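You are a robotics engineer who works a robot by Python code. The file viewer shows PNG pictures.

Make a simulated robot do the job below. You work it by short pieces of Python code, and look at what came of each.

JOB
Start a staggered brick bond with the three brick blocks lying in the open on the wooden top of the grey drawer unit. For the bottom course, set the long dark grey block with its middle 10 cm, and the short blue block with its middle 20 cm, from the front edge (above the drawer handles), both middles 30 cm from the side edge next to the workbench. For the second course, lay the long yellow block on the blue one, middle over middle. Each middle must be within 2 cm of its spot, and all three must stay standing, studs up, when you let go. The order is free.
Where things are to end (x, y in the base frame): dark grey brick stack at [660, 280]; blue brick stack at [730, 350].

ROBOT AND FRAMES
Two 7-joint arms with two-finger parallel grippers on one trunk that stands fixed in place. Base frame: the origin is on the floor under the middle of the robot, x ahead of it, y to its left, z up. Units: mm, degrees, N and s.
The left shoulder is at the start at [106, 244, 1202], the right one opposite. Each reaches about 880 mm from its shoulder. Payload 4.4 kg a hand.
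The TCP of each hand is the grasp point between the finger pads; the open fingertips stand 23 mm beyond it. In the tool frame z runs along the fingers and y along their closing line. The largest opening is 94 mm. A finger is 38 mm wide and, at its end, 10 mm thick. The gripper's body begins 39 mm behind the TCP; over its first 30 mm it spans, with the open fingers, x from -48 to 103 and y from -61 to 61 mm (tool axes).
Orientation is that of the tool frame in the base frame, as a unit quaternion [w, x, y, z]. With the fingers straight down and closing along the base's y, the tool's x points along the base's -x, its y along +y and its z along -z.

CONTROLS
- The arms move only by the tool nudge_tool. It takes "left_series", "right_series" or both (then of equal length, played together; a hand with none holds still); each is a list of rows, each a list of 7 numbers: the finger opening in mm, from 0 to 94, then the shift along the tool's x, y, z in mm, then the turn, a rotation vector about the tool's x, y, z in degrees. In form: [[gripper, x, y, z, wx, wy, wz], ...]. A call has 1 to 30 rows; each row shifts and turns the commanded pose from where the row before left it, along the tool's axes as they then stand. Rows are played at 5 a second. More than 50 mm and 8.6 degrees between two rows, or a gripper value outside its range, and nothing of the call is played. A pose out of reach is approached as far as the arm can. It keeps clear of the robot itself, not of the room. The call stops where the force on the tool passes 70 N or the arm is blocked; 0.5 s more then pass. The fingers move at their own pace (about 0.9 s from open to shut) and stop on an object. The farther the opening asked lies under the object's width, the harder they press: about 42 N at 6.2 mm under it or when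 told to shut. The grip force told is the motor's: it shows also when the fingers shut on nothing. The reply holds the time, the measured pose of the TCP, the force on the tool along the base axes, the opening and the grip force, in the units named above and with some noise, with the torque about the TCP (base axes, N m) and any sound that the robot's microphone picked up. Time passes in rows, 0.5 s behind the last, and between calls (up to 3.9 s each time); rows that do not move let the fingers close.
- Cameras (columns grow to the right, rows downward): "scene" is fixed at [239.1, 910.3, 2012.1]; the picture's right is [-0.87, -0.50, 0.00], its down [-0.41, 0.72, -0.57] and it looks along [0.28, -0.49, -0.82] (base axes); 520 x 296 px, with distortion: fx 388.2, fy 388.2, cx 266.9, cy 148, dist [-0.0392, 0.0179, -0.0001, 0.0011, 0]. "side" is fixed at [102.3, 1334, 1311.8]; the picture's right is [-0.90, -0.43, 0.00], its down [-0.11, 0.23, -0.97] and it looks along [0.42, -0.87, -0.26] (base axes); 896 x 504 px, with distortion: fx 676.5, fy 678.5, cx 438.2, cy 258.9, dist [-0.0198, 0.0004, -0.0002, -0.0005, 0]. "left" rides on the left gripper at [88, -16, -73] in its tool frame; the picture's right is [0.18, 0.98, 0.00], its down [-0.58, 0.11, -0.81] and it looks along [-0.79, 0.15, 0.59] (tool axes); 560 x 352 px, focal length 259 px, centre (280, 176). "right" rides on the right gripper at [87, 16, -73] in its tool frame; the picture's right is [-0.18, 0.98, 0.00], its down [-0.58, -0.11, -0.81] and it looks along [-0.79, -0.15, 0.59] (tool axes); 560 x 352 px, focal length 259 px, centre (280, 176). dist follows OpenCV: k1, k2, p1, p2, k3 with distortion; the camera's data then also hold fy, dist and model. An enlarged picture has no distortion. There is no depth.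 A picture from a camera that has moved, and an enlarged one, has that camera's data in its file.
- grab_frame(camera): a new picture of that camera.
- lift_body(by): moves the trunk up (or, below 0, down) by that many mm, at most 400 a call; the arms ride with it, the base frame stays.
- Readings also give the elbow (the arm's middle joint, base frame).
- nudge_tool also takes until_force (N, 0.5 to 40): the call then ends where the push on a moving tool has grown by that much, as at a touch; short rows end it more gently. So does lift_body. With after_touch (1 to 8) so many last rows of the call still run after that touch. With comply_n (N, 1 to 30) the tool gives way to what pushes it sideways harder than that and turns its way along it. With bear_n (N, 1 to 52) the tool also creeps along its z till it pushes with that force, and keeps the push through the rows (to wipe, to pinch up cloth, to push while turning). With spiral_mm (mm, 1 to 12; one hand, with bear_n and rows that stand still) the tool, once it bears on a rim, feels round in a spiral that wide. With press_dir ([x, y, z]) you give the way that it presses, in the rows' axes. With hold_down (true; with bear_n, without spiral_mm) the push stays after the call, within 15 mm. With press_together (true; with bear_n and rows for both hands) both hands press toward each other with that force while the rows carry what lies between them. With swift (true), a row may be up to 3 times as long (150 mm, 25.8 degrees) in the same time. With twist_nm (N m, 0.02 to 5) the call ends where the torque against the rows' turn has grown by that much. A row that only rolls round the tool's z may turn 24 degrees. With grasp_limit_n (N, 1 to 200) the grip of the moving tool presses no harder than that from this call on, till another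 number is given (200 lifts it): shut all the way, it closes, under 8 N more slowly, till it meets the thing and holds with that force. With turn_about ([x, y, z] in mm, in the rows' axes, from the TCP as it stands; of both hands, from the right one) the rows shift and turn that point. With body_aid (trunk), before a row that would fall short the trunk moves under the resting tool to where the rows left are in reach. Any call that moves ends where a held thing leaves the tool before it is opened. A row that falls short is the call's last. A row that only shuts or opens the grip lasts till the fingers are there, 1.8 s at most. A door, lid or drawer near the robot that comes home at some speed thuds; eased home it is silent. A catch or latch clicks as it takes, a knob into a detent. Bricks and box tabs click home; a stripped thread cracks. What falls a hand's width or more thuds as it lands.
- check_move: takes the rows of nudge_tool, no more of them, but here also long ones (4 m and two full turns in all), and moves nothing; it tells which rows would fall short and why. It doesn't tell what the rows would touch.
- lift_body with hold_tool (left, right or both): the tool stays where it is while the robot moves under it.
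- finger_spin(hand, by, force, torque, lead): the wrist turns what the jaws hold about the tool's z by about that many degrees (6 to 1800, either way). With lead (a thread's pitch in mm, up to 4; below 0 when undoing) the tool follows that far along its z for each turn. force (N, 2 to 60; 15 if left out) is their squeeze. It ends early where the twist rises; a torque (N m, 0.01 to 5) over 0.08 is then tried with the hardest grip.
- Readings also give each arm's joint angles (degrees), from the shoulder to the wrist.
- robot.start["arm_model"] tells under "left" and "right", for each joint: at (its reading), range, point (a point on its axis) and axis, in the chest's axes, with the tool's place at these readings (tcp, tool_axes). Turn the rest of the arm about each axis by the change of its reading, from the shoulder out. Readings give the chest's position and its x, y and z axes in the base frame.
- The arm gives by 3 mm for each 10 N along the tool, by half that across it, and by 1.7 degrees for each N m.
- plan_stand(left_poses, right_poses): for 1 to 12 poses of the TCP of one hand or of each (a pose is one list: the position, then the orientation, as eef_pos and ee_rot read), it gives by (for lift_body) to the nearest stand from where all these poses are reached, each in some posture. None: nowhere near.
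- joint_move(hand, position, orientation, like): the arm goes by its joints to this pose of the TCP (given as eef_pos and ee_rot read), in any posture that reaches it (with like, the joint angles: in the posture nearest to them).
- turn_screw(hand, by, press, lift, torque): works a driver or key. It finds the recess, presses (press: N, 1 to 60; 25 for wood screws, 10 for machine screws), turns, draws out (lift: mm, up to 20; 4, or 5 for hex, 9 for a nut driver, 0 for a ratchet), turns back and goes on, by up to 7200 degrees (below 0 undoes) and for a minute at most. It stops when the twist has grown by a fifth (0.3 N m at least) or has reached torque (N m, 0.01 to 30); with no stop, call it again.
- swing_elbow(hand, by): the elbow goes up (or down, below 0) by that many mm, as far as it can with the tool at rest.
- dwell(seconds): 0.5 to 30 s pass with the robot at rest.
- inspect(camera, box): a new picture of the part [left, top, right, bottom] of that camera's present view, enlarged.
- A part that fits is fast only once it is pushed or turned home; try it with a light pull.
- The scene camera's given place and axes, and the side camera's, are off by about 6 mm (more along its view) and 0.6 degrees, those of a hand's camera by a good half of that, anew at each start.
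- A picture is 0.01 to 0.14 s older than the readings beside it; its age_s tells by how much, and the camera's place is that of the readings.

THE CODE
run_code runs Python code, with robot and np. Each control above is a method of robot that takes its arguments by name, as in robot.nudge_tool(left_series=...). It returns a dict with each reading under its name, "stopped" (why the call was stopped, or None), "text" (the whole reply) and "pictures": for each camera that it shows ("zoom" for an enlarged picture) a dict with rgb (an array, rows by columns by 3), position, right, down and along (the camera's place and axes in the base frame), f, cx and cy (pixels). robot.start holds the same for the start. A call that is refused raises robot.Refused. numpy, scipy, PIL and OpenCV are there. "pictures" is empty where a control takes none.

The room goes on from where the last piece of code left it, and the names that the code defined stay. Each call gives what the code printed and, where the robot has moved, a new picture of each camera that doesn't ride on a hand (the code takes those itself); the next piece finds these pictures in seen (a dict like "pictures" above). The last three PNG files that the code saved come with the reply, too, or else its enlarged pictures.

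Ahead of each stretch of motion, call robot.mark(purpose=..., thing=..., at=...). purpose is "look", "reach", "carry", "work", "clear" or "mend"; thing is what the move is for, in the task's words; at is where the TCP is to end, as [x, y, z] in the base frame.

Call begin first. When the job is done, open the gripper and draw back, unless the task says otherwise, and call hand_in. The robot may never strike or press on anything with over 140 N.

Request:
begin()

```text
The code runs in /workdir/runs/start0.
time_s: 0.0
left_eef_pos: [469.3, 442.0, 1134.6]
left_ee_rot: [-0.001, -0.001, 1.0, 0.0]
left_contact_force: [0.4, 0.3, 0.5]
left_torque: [0.0, 0.03, 0.01]
left_width: 94.0
left_gripper_force: 0.0
left_joint angles: [24.8, 103.1, -6.7, 118.3, 104.6, -89.9, 33.2]
left_elbow: [166.3, 604.7, 1292.0]
right_eef_pos: [456.4, 47.1, 1195.8]
right_ee_rot: [0.0, 0.0, 1.0, 0.0]
right_contact_force: [0.6, -0.6, 0.6]
right_torque: [0.01, 0.02, 0.0]
right_width: 93.9
right_gripper_force: 0.0
right_joint angles: [101.1, 33.0, -55.8, 111.2, -78.7, 104.9, -78.5]
right_elbow: [490.7, -282.4, 1266.3]
trunk travel left (down, up): [-214.0, 174.0]
chest position: [77.0, -0.6, 1206.0]
chest axes: [[0.9837, -0.0002, -0.1799], [0.0002, 1.0, 0.0], [0.1799, 0.0, 0.9837]]
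at 0 s; pictures: scene, side
```

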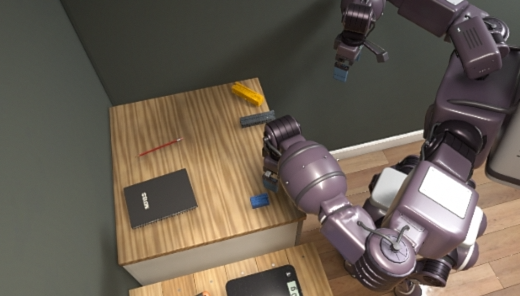

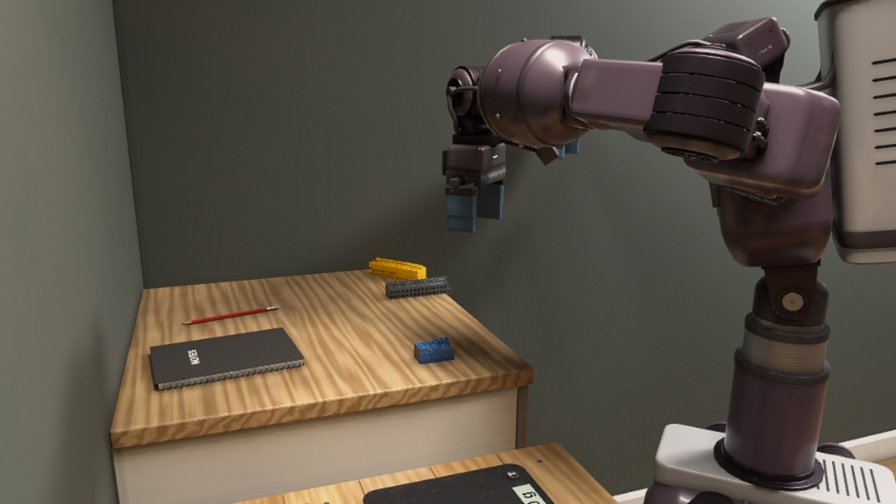

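```python
from PIL import Image
print(robot.start.keys())
for k,v in robot.start.items():
    if k not in('pictures','text'): print(k,v)
for k,p in robot.start['pictures'].items():
    print(k,{a:b for a,b in p.items() if a!='rgb'})
L=robot.grab_frame(camera='left'); R=robot.grab_frame(camera='right')
def pic(r): return list(r['pictures'].values())[0]
def save(p,n,s=1):
    im=Image.fromarray(p['rgb']); 
    if s!=1: im=im.resize((im.width*s,im.height*s),Image.BICUBIC)
    im.save(n)
l0=pic(L); r0=pic(R)
save(l0,'l0.png',2); save(r0,'r0.png',2)
z=robot.inspect(camera='side',box=[340,230,490,380]); zs=pic(z); save(zs,'zs.png')
print({a:b for a,b in zs.items() if a!='rgb'},zs['rgb'].shape)
print({a:b for a,b in l0.items() if a!='rgb'})
```

```text
dict_keys(['stopped', 'text', 'time_s', 'left_eef_pos', 'left_ee_rot', 'left_contact_force', 'left_torque', 'left_width', 'left_gripper_force', 'left_joint angles', 'left_elbow', 'right_eef_pos', 'right_ee_rot', 'right_contact_force', 'right_torque', 'right_width', 'right_gripper_force', 'right_joint angles', 'right_elbow', 'trunk travel left (down, up)', 'chest position', 'chest axes', 'pictures', 'arm_model'])
stopped None
time_s 0.0
left_eef_pos [469.3, 442.0, 1134.6]
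left_ee_rot [-0.001, -0.001, 1.0, 0.0]
left_contact_force [0.4, 0.3, 0.5]
left_torque [0.0, 0.03, 0.01]
left_width 94.0
left_gripper_force 0.0
left_joint angles [24.8, 103.1, -6.7, 118.3, 104.6, -89.9, 33.2]
left_elbow [166.3, 604.7, 1292.0]
right_eef_pos [456.4, 47.1, 1195.8]
right_ee_rot [0.0, 0.0, 1.0, 0.0]
right_contact_force [0.6, -0.6, 0.6]
right_torque [0.01, 0.02, 0.0]
right_width 93.9
right_gripper_force 0.0
right_joint angles [101.1, 33.0, -55.8, 111.2, -78.7, 104.9, -78.5]
right_elbow [490.7, -282.4, 1266.3]
trunk travel left (down, up) [-214.0, 174.0]
chest position [77.0, -0.6, 1206.0]
chest axes [[0.9837, -0.0002, -0.1799], [0.0002, 1.0, 0.0], [0.1799, 0.0, 0.9837]]
arm_model {'left': {'at': [24.76, 103.09, -6.72, 118.3, 104.63, -89.88, 33.24], 'range': [[-66.0, 170.0], [-23.0, 147.0], [-147.0, 147.0], [2.0, 144.0], [-164.0, 164.0], [-115.0, 115.0], [-172.0, 172.0]], 'point': [[20.0, 170.8, 0.0], [29.2, 244.2, 1.9], [32.5, 353.4, 28.1], [70.5, 605.0, 98.4], [176.6, 569.9, 125.7], [370.0, 441.0, 160.5], [379.9, 441.1, 106.4]], 'axis': [[0.0, -0.9553, -0.2955], [0.9081, -0.1238, 0.4001], [-0.0299, -0.9721, -0.2328], [0.3086, 0.2126, -0.9271], [-0.8229, 0.5485, -0.1482], [-0.5395, -0.8362, -0.0989], [-0.18, -0.0003, 0.9837]], 'slides': [False, False, False, False, False, False, False], 'tcp': [399.2, 441.1, 1.2], 'tool_axes': [[-0.9837, 0.0004, -0.18], [0.0003, 1.0, 0.0003], [0.18, 0.0003, -0.9837]]}, 'right': {'at': [101.11, 32.99, -55.81, 111.15, -78.69, 104.86, -78.5], 'range': [[-66.0, 170.0], [-23.0, 147.0], [-147.0, 147.0], [2.0, 144.0], [-164.0, 164.0], [-115.0, 115.0], [-172.0, 172.0]], 'point': [[20.0, -170.8, 0.0], [41.4, -237.1, 24.9], [147.5, -260.1, 53.8], [398.5, -284.3, 131.9], [401.7, -174.9, 167.4], [346.3, 47.7, 218.5], [356.2, 47.7, 164.4]],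 'axis': [[0.0, -0.9553, 0.2955], [0.1927, -0.29, -0.9374], [0.9442, -0.2054, 0.2576], [-0.3095, -0.2854, 0.907], [-0.2355, 0.9472, 0.2177], [-0.9641, -0.1994, -0.1756], [0.1792, 0.0, -0.9838]], 'slides': [False, False, False, False, False, False, False], 'tcp': [375.3, 47.7, 59.2], 'tool_axes': [[-0.9838, 0.0, -0.1792], [0.0, 1.0, 0.0], [0.1792, 0.0, -0.9838]]}}
scene {'position': array([ 239.1,  910.3, 2012.1]), 'right': array([-0.8688, -0.4952,  0.    ]), 'down': array([-0.4086,  0.7168, -0.5651]), 'along': array([ 0.2798, -0.4909, -0.825 ]), 'f': 388.2, 'cx': 266.9, 'cy': 148.0, 'fy': 388.2, 'dist': array([-0.0392,  0.0179, -0.0001,  0.0011,  0.    ]), 'model': 'radial', 'age_s': 0.051}
right {'position': array([ 369.4,   64.2, 1269. ]), 'right': array([ 0.184,  0.983, -0.   ]), 'down': array([ 0.5815, -0.1089,  0.8063]), 'along': array([ 0.7925, -0.1483, -0.5916]), 'f': 258.9, 'cx': 280.0, 'cy': 176.0, 'age_s': 0.047}
left {'position': array([ 380.9,  425.4, 1206.3]), 'right': array([-1.849e-01,  9.827e-01, -7.000e-04]), 'down': array([0.5802, 0.1098, 0.807 ]), 'along': array([ 0.7931,  0.1488, -0.5905]), 'f': 258.9, 'cx': 280.0, 'cy': 176.0, 'age_s': 0.035}
side {'position': array([ 102.3, 1334. , 1311.8]), 'right': array([-0.9024, -0.4308,  0.    ]), 'down': array([-0.1112,  0.2329, -0.9661]), 'along': array([ 0.4162, -0.8719, -0.2581]), 'f': 676.5, 'cx': 438.2, 'cy': 258.9, 'fy': 678.5, 'dist': array([-0.0198,  0.0004, -0.0002, -0.0005,  0.    ]), 'model': 'radial', 'age_s': 0.043}
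{'position': array([ 102.3, 1334. , 1311.8]), 'right': array([-0.9024, -0.4308,  0.    ]), 'down': array([-0.1112,  0.2329, -0.9661]), 'along': array([ 0.4162, -0.8719, -0.2581]), 'f': 2284.2, 'cx': 526.3, 'cy': 97.3, 'age_s': 0.043} (506, 896, 3)
{'position': array([ 380.9,  425.4, 1206.3]), 'right': array([-1.849e-01,  9.827e-01, -7.000e-04]), 'down': array([0.5802, 0.1098, 0.807 ]), 'along': array([ 0.7931,  0.1488, -0.5905]), 'f': 258.9, 'cx': 280.0, 'cy': 176.0, 'age_s': 0.035}
at 0 s; pictures: l0.png, r0.png, zs.png
```

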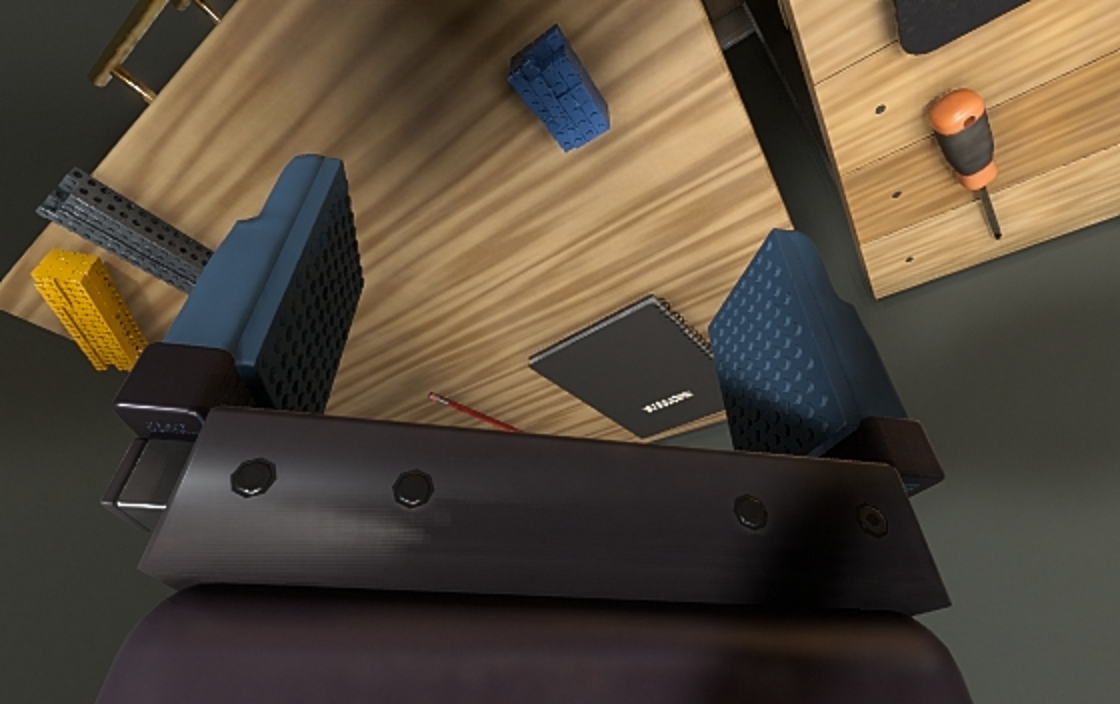

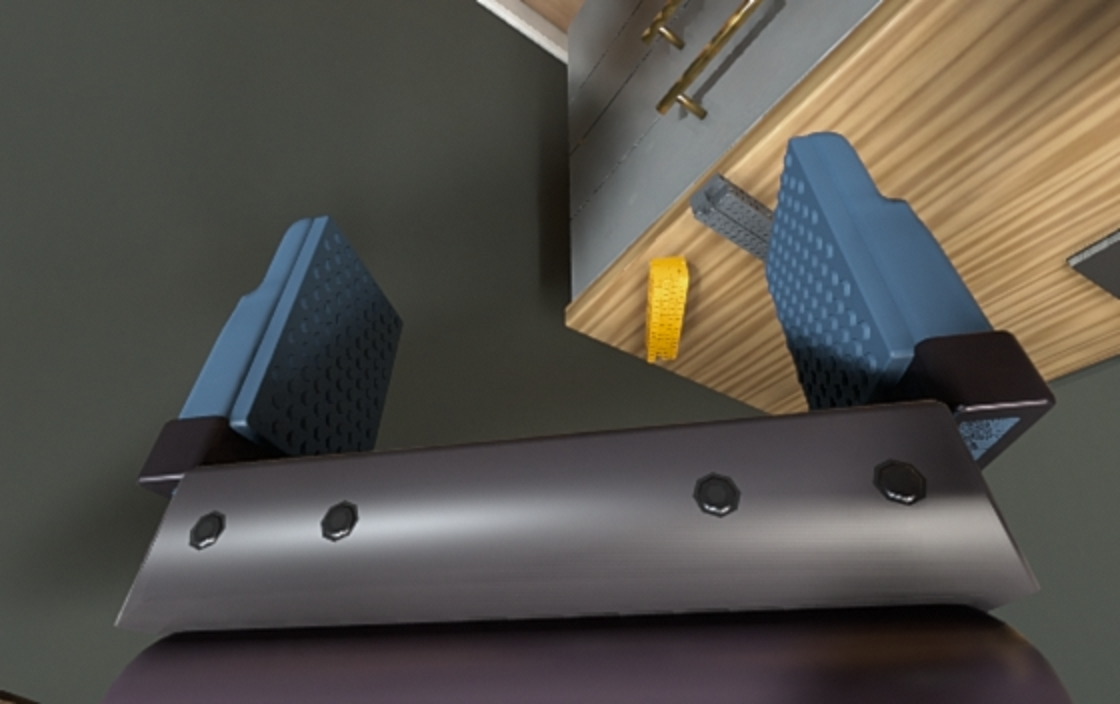

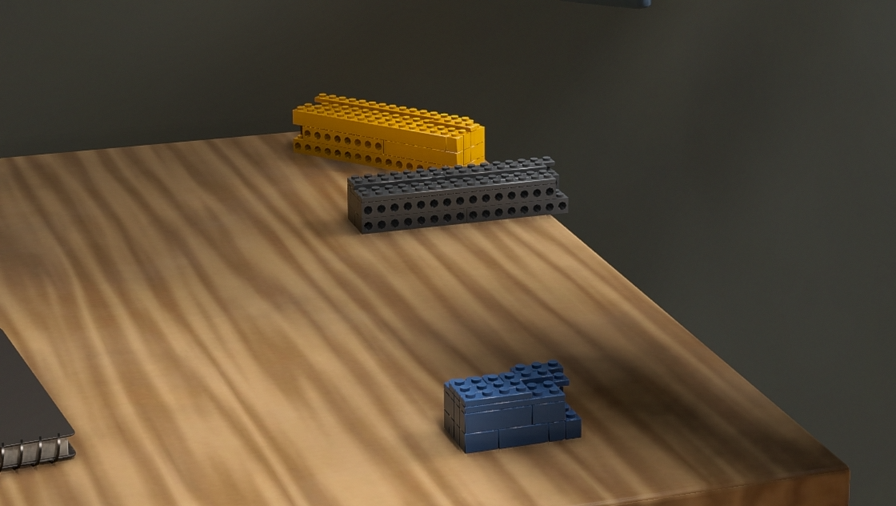

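```python
import cv2
from scipy.spatial.transform import Rotation as Rot
def ray(p,u,v):
    if 'dist' in p and p.get('dist') is not None:
        K=np.array([[p['f'],0,p['cx']],[0,p.get('fy',p['f']),p['cy']],[0,0,1]])
        x,y=cv2.undistortPoints(np.array([[[u,v]]],float),K,np.array(p['dist'],float))[0,0]
    else:
        x=(u-p['cx'])/p['f']; y=(v-p['cy'])/p.get('fy',p['f'])
    d=np.array(p['along'])+x*np.array(p['right'])+y*np.array(p['down'])
    return np.array(p['position'],float),d/np.linalg.norm(d)
def onz(p,u,v,z):
    o,d=ray(p,u,v); return o+d*(z-o[2])/d[2]
def proj(p,X):
    X=np.atleast_2d(np.array(X,float))-np.array(p['position'])
    c=np.stack([X@np.array(p['right']),X@np.array(p['down']),X@np.array(p['along'])],1)
    K=np.array([[p['f'],0,p['cx']],[0,p.get('fy',p['f']),p['cy']],[0,0,1]])
    d=np.array(p['dist'],float) if p.get('dist') is not None else np.zeros(5)
    return cv2.projectPoints(c,np.zeros(3),np.zeros(3),K,d)[0][:,0]
def tri(obs):
    A=np.zeros((3,3));b=np.zeros(3);rs=[]
    for p,u,v in obs:
        o,d=ray(p,u,v);M=np.eye(3)-np.outer(d,d);A+=M;b+=M@o;rs.append((o,M))
    X=np.linalg.solve(A,b)
    return X,[round(float(np.linalg.norm(M@(X-o))),1) for o,M in rs]
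def zoom(cam,box,n):
    p=pic(robot.inspect(camera=cam,box=box)); save(p,n); print(n,p['rgb'].shape,p['f'],p['cx'],p['cy']); return p
np.set_printoptions(precision=1,suppress=True)
zsc=zoom('scene',[205,65,305,140],'a.png')
zl_b=zoom('left',[230,0,330,90],'b.png')
zl_g=zoom('left',[0,70,130,200],'c.png')
```

```text
a.png (295, 520, 3) 1523.2 306.8 326.7
b.png (352, 560, 3) 1012.5 280.0 688.4
c.png (352, 560, 3) 701.0 758.2 287.0
at 0 s; pictures: a.png, b.png, c.png
```

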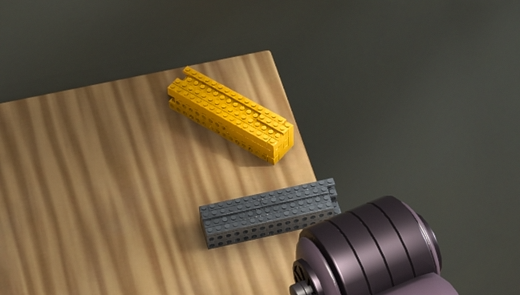

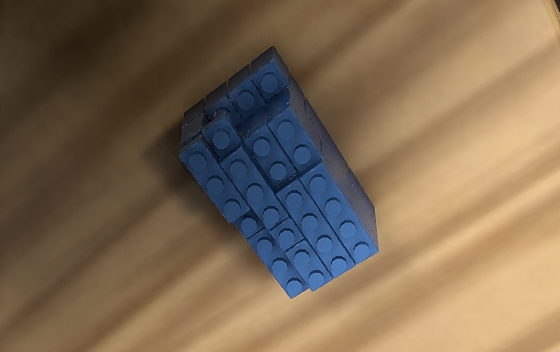

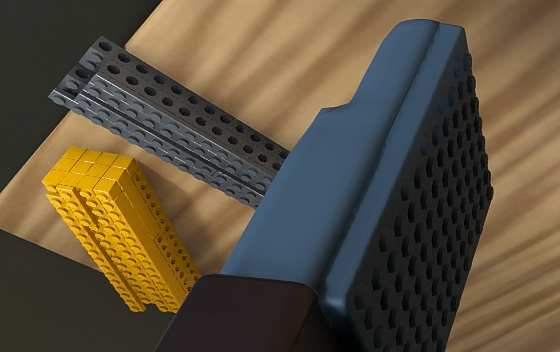

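```python
sc0=robot.start['pictures']['scene']; sd0=robot.start['pictures']['side']
sc1=pic(robot.grab_frame(camera='scene')); sd1=pic(robot.grab_frame(camera='side'))
save(sc1,'a.png',3)
zs2=zoom('side',[400,310,560,400],'b.png')
zsc2=zoom('scene',[235,180,320,240],'c.png')
```

```text
b.png (506, 896, 3) 3782.6 213.4 -283.6
c.png (295, 520, 3) 1903.5 207.9 -157.1
at 0 s; pictures: a.png, b.png, c.png
```

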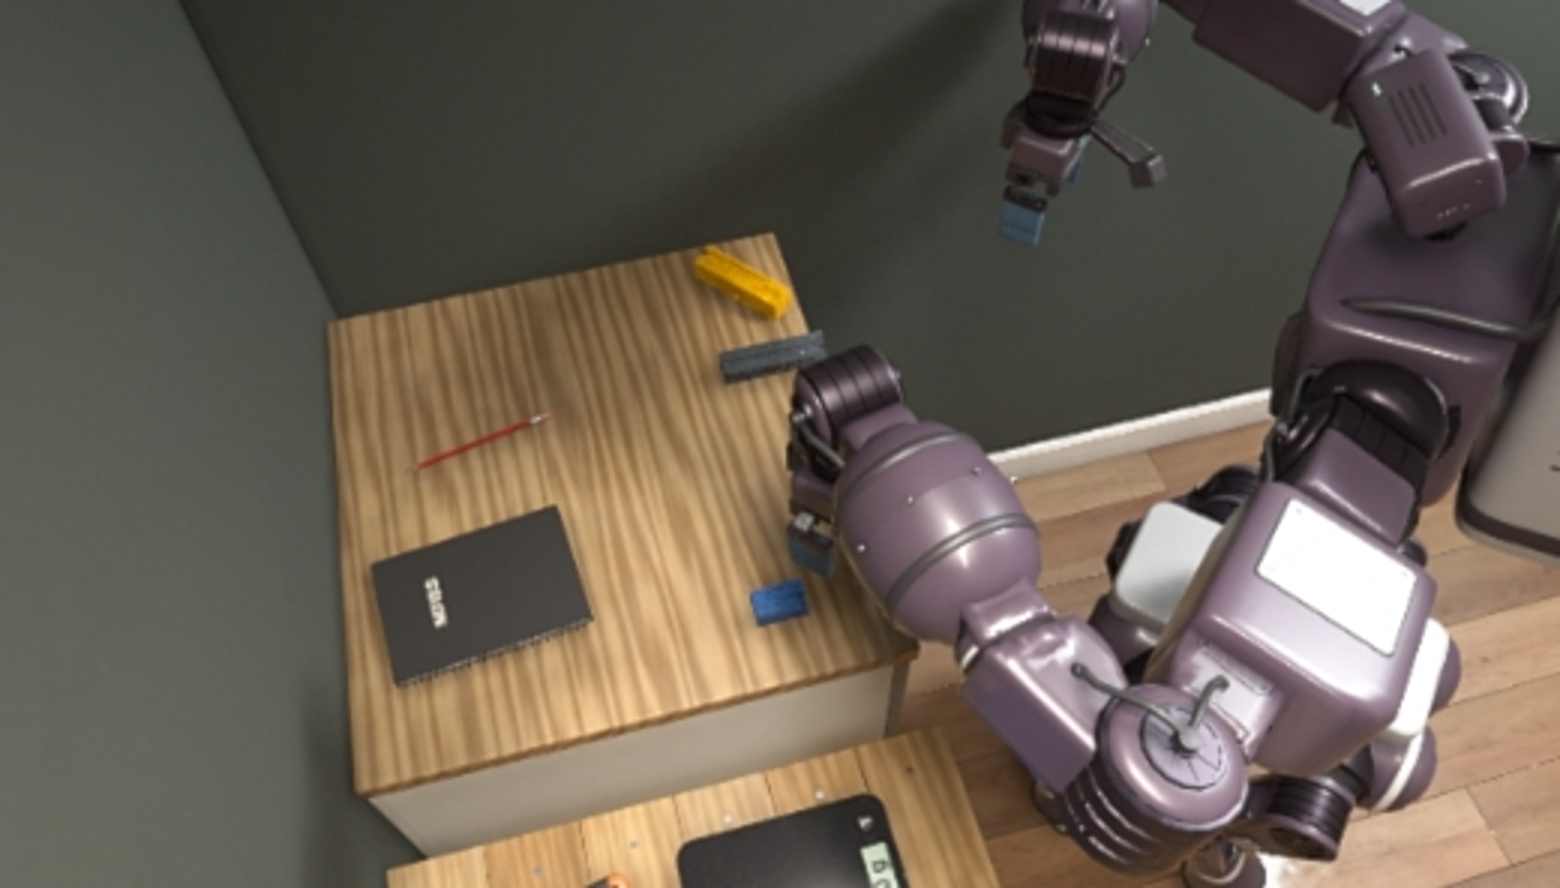

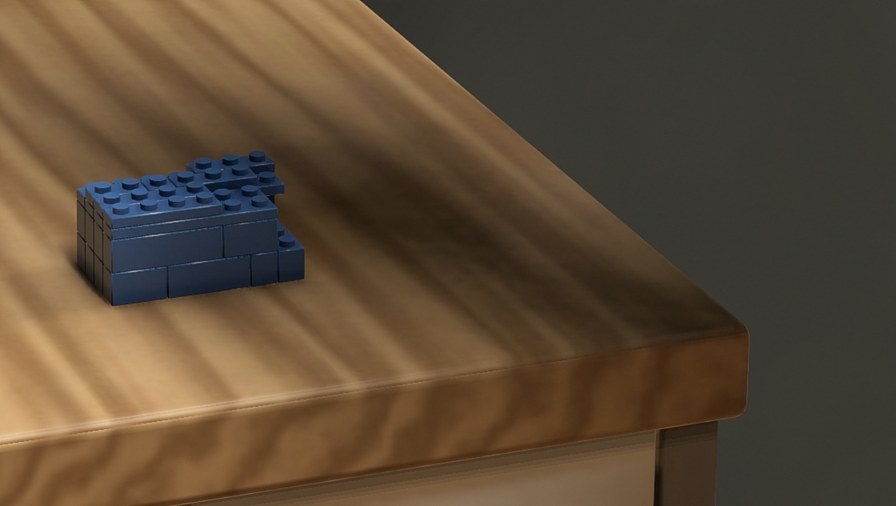

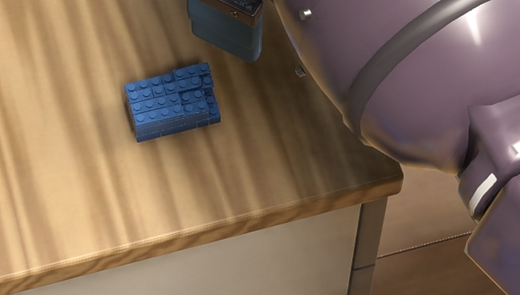

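```python
print('front near',tri([(zs2,747,328),(zsc2,402,177)]))
print('front far',tri([(zsc,269,51),(r0,566/2,324/2)]))
print('back near',tri([(sc1,356/3-.33,785/3-.33),(sd0,110,433)]))
print('back far',tri([(sc1,329/3-.33,323/3-.33),(sd0,143.5,289)]))
print('blue bottom near-back corner',tri([(zs2,112,304),(zsc2,137,142)]))
print('blue bottom near-front corner',tri([(zs2,305,278),(zsc2,220,121),(zl_b,274,46)]))
print('grey bottom',tri([(zs,363,233),(zsc,208,249)]))
print('notebook',tri([(sc1,557/3,507/3),(sd0,285,329),(l0,530/2,360/2)]))
print('pencil',tri([(sc1,547/3,417/3),(sd0,277,308),(l0,431/2,396/2)]))
zr=zoom('right',[270,70,420,190],'a.png')
zs3=zoom('side',[360,245,460,305],'b.png')
zsc3=zoom('scene',[220,72,290,132],'c.png')
```

```text
front near (array([385.1, 401.1, 879.9]), [0.4, 0.4])
front far (array([808. , -13.1, 909. ]), [4.6, 4.6])
back near (array([811.9, 812.2, 873.3]), [5.0, 5.0])
back far (array([1243.1,  375.7,  883.3]), [3.9, 3.9])
blue bottom near-back corner (array([546.8, 465.7, 881.9]), [1.1, 1.1])
blue bottom near-front corner (array([501.6, 439.7, 893. ]), [4.6, 8.8, 6.5])
grey bottom (array([746.6, 207.8, 882.4]), [1.0, 1.0])
notebook (array([805.8, 468.1, 903.5]), [8.3, 4.7, 6.2])
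pencil (array([898.4, 370.1, 897.7]), [7.9, 5.8, 6.1])
a.png (352, 560, 3) 759.4 89.3 310.9
b.png (506, 896, 3) 5721.7 686.2 116.9
c.png (295, 520, 3) 1903.5 318.5 373.5
at 0 s; pictures: a.png, b.png, c.png
```

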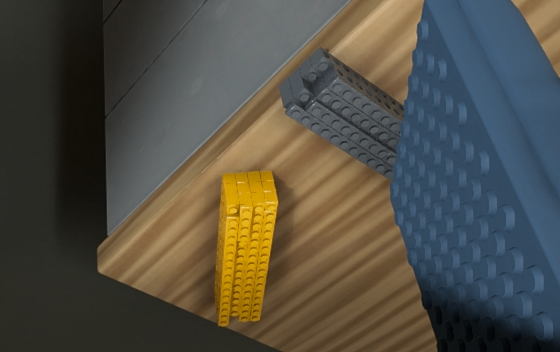

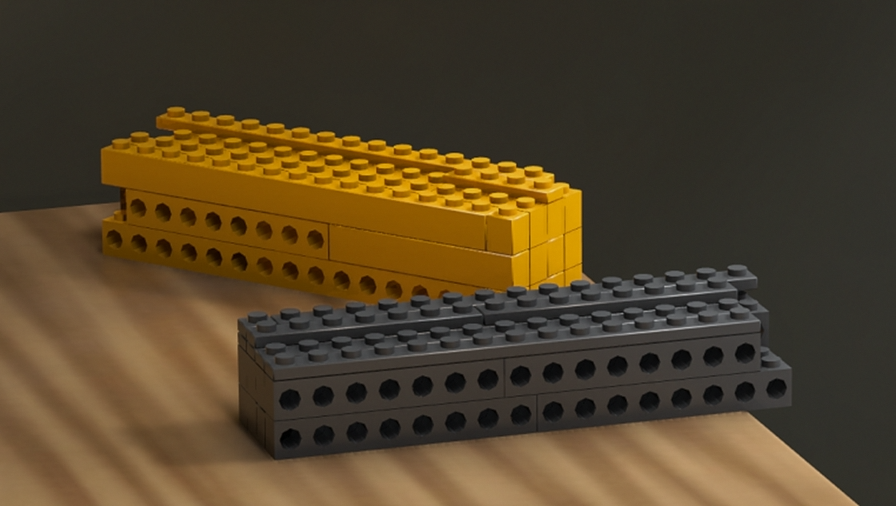

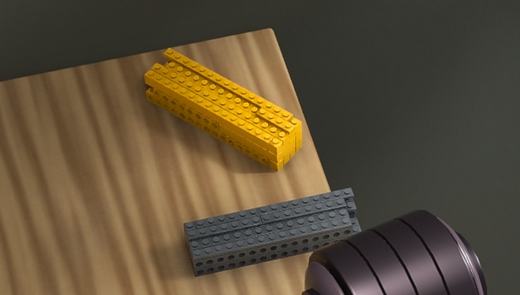

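```python
def crop(p,box,s,n,pts=None,grid=20):
    x0,y0,x1,y1=box
    im=p['rgb'][y0:y1,x0:x1].astype(np.float32)/255
    im=(np.clip(im,0,1)**0.7*255).astype(np.uint8)
    im=cv2.resize(im,None,fx=s,fy=s,interpolation=cv2.INTER_CUBIC)
    for x in range((x0//grid+1)*grid,x1,grid):
        X=int((x-x0+.5)*s); cv2.line(im,(X,0),(X,8),(255,255,255),1); cv2.putText(im,str(x),(X-12,20),0,0.4,(255,255,255),1)
    for y in range((y0//grid+1)*grid,y1,grid):
        Y=int((y-y0+.5)*s); cv2.line(im,(0,Y),(8,Y),(255,255,255),1); cv2.putText(im,str(y),(10,Y+4),0,0.4,(255,255,255),1)
    if pts is not None:
        for u,v in pts: cv2.circle(im,(int((u-x0+.5)*s),int((v-y0+.5)*s)),2,(255,0,0),-1)
    Image.fromarray(im).save(n)
zl_b2=pic(robot.inspect(camera='left',box=[240,8,320,80]))
crop(zl_b2,[130,0,430,352],3,'a.png')
crop(zs2,[60,130,330,320],4,'b.png')
crop(zsc2,[110,50,235,150],8,'c.png',grid=10)
```

```text
at 0 s; pictures: a.png, b.png, c.png
```

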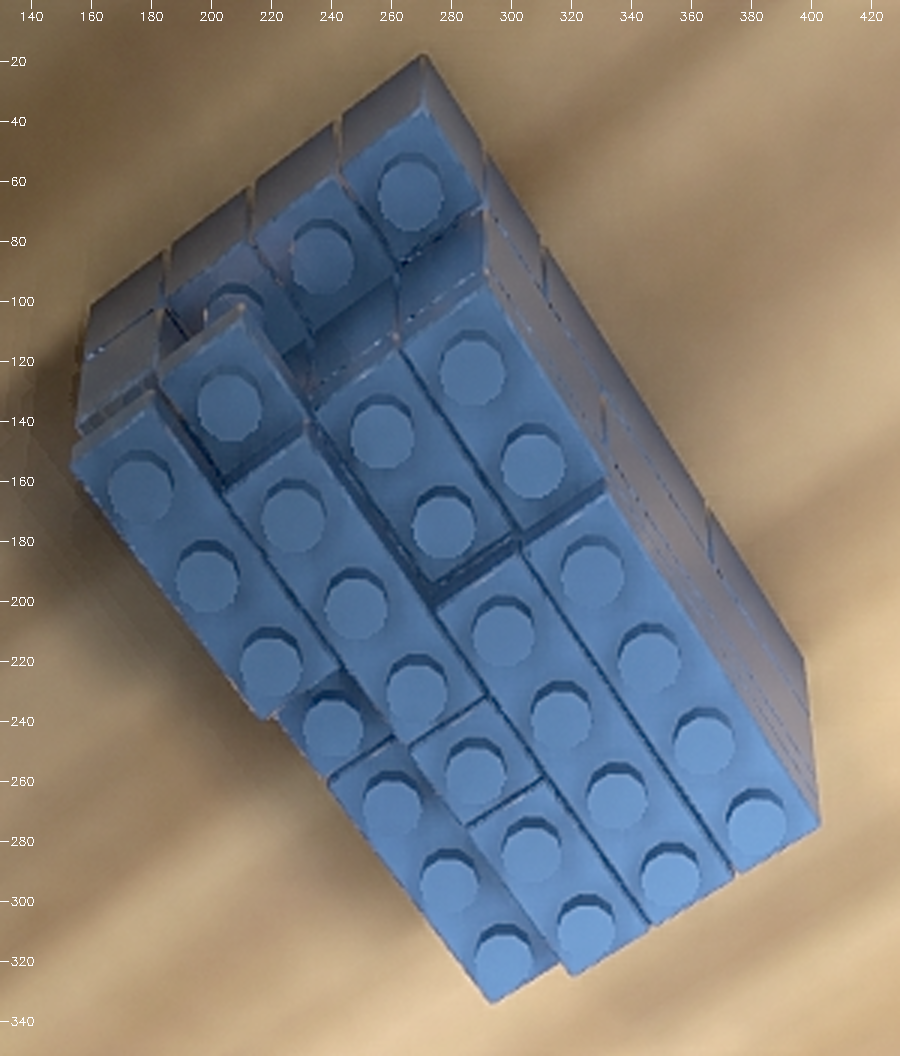

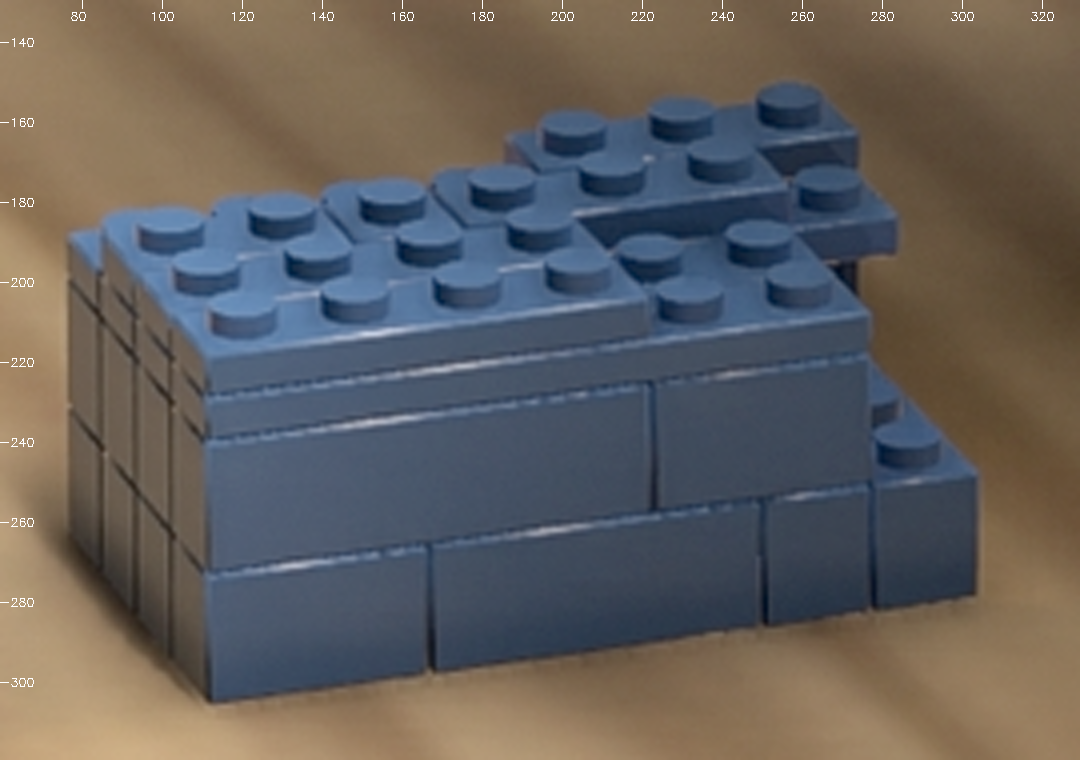

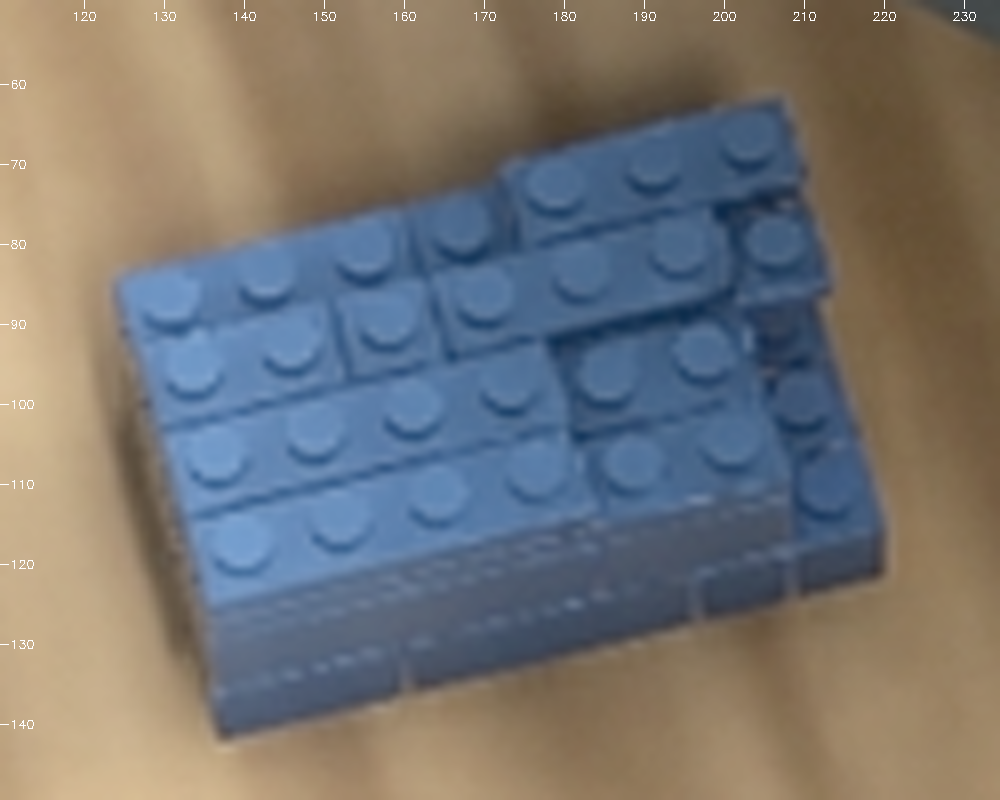

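```python
crop(zs3,[80,80,820,480],2,'a.png',grid=50)
crop(zsc3,[130,15,380,290],4,'b.png')
zr2=pic(robot.inspect(camera='right',box=[275,80,395,190]))
crop(zr2,[80,0,480,352],3,'c.png')
```

```text
at 0 s; pictures: a.png, b.png, c.png
```

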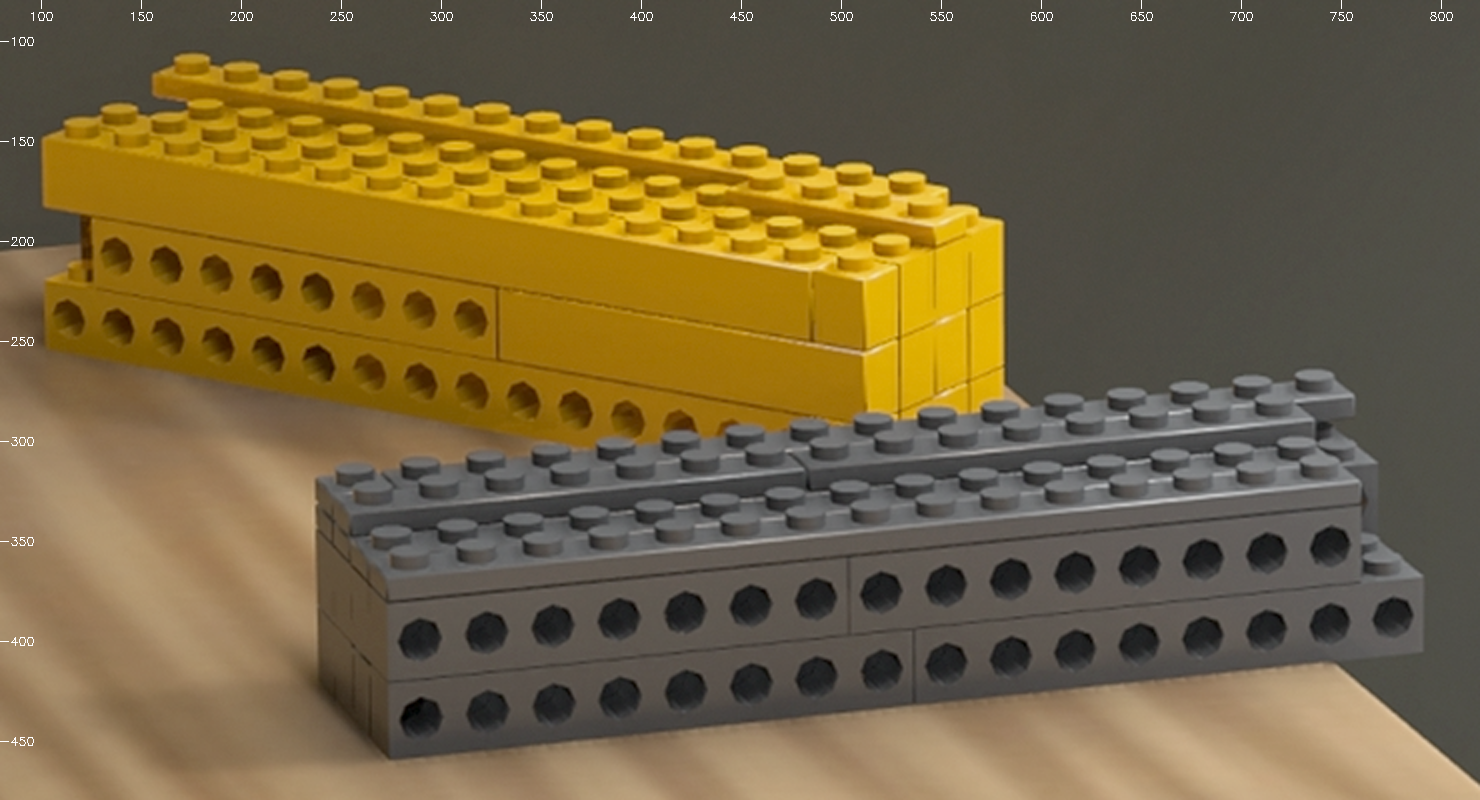

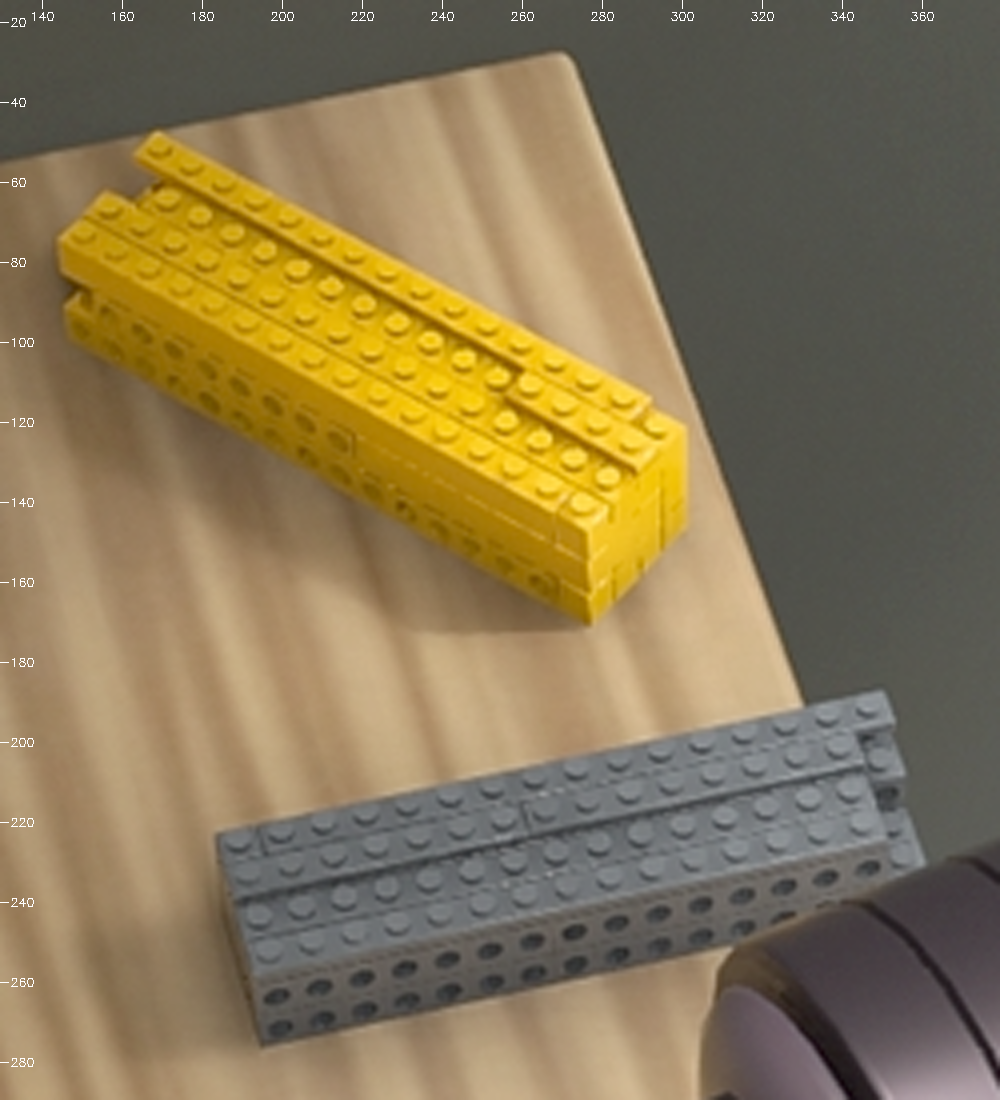

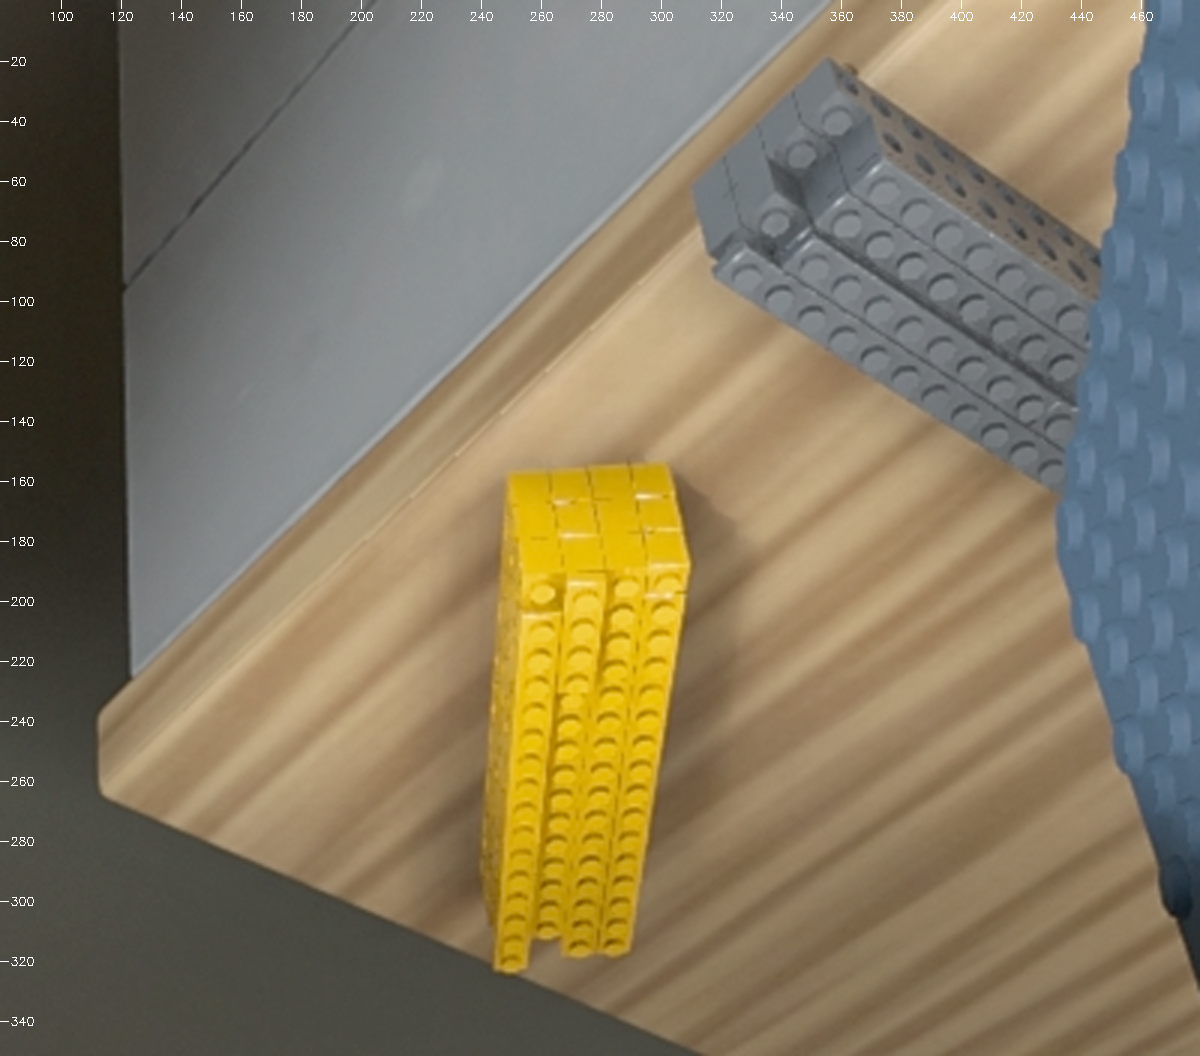

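```python
zl_g2=pic(robot.inspect(camera='left',box=[0,78,112,190]))
crop(zl_g2,[0,0,420,352],3,'a.png')
l1=pic(robot.grab_frame(camera='left'))
crop(l1,[0,0,560,240],3,'b.png')
zs4=pic(robot.inspect(camera='side',box=[90,260,330,460]))
crop(zs4,[100,0,600,506],2,'c.png',grid=50)
```

```text
at 0 s; pictures: a.png, b.png, c.png
```

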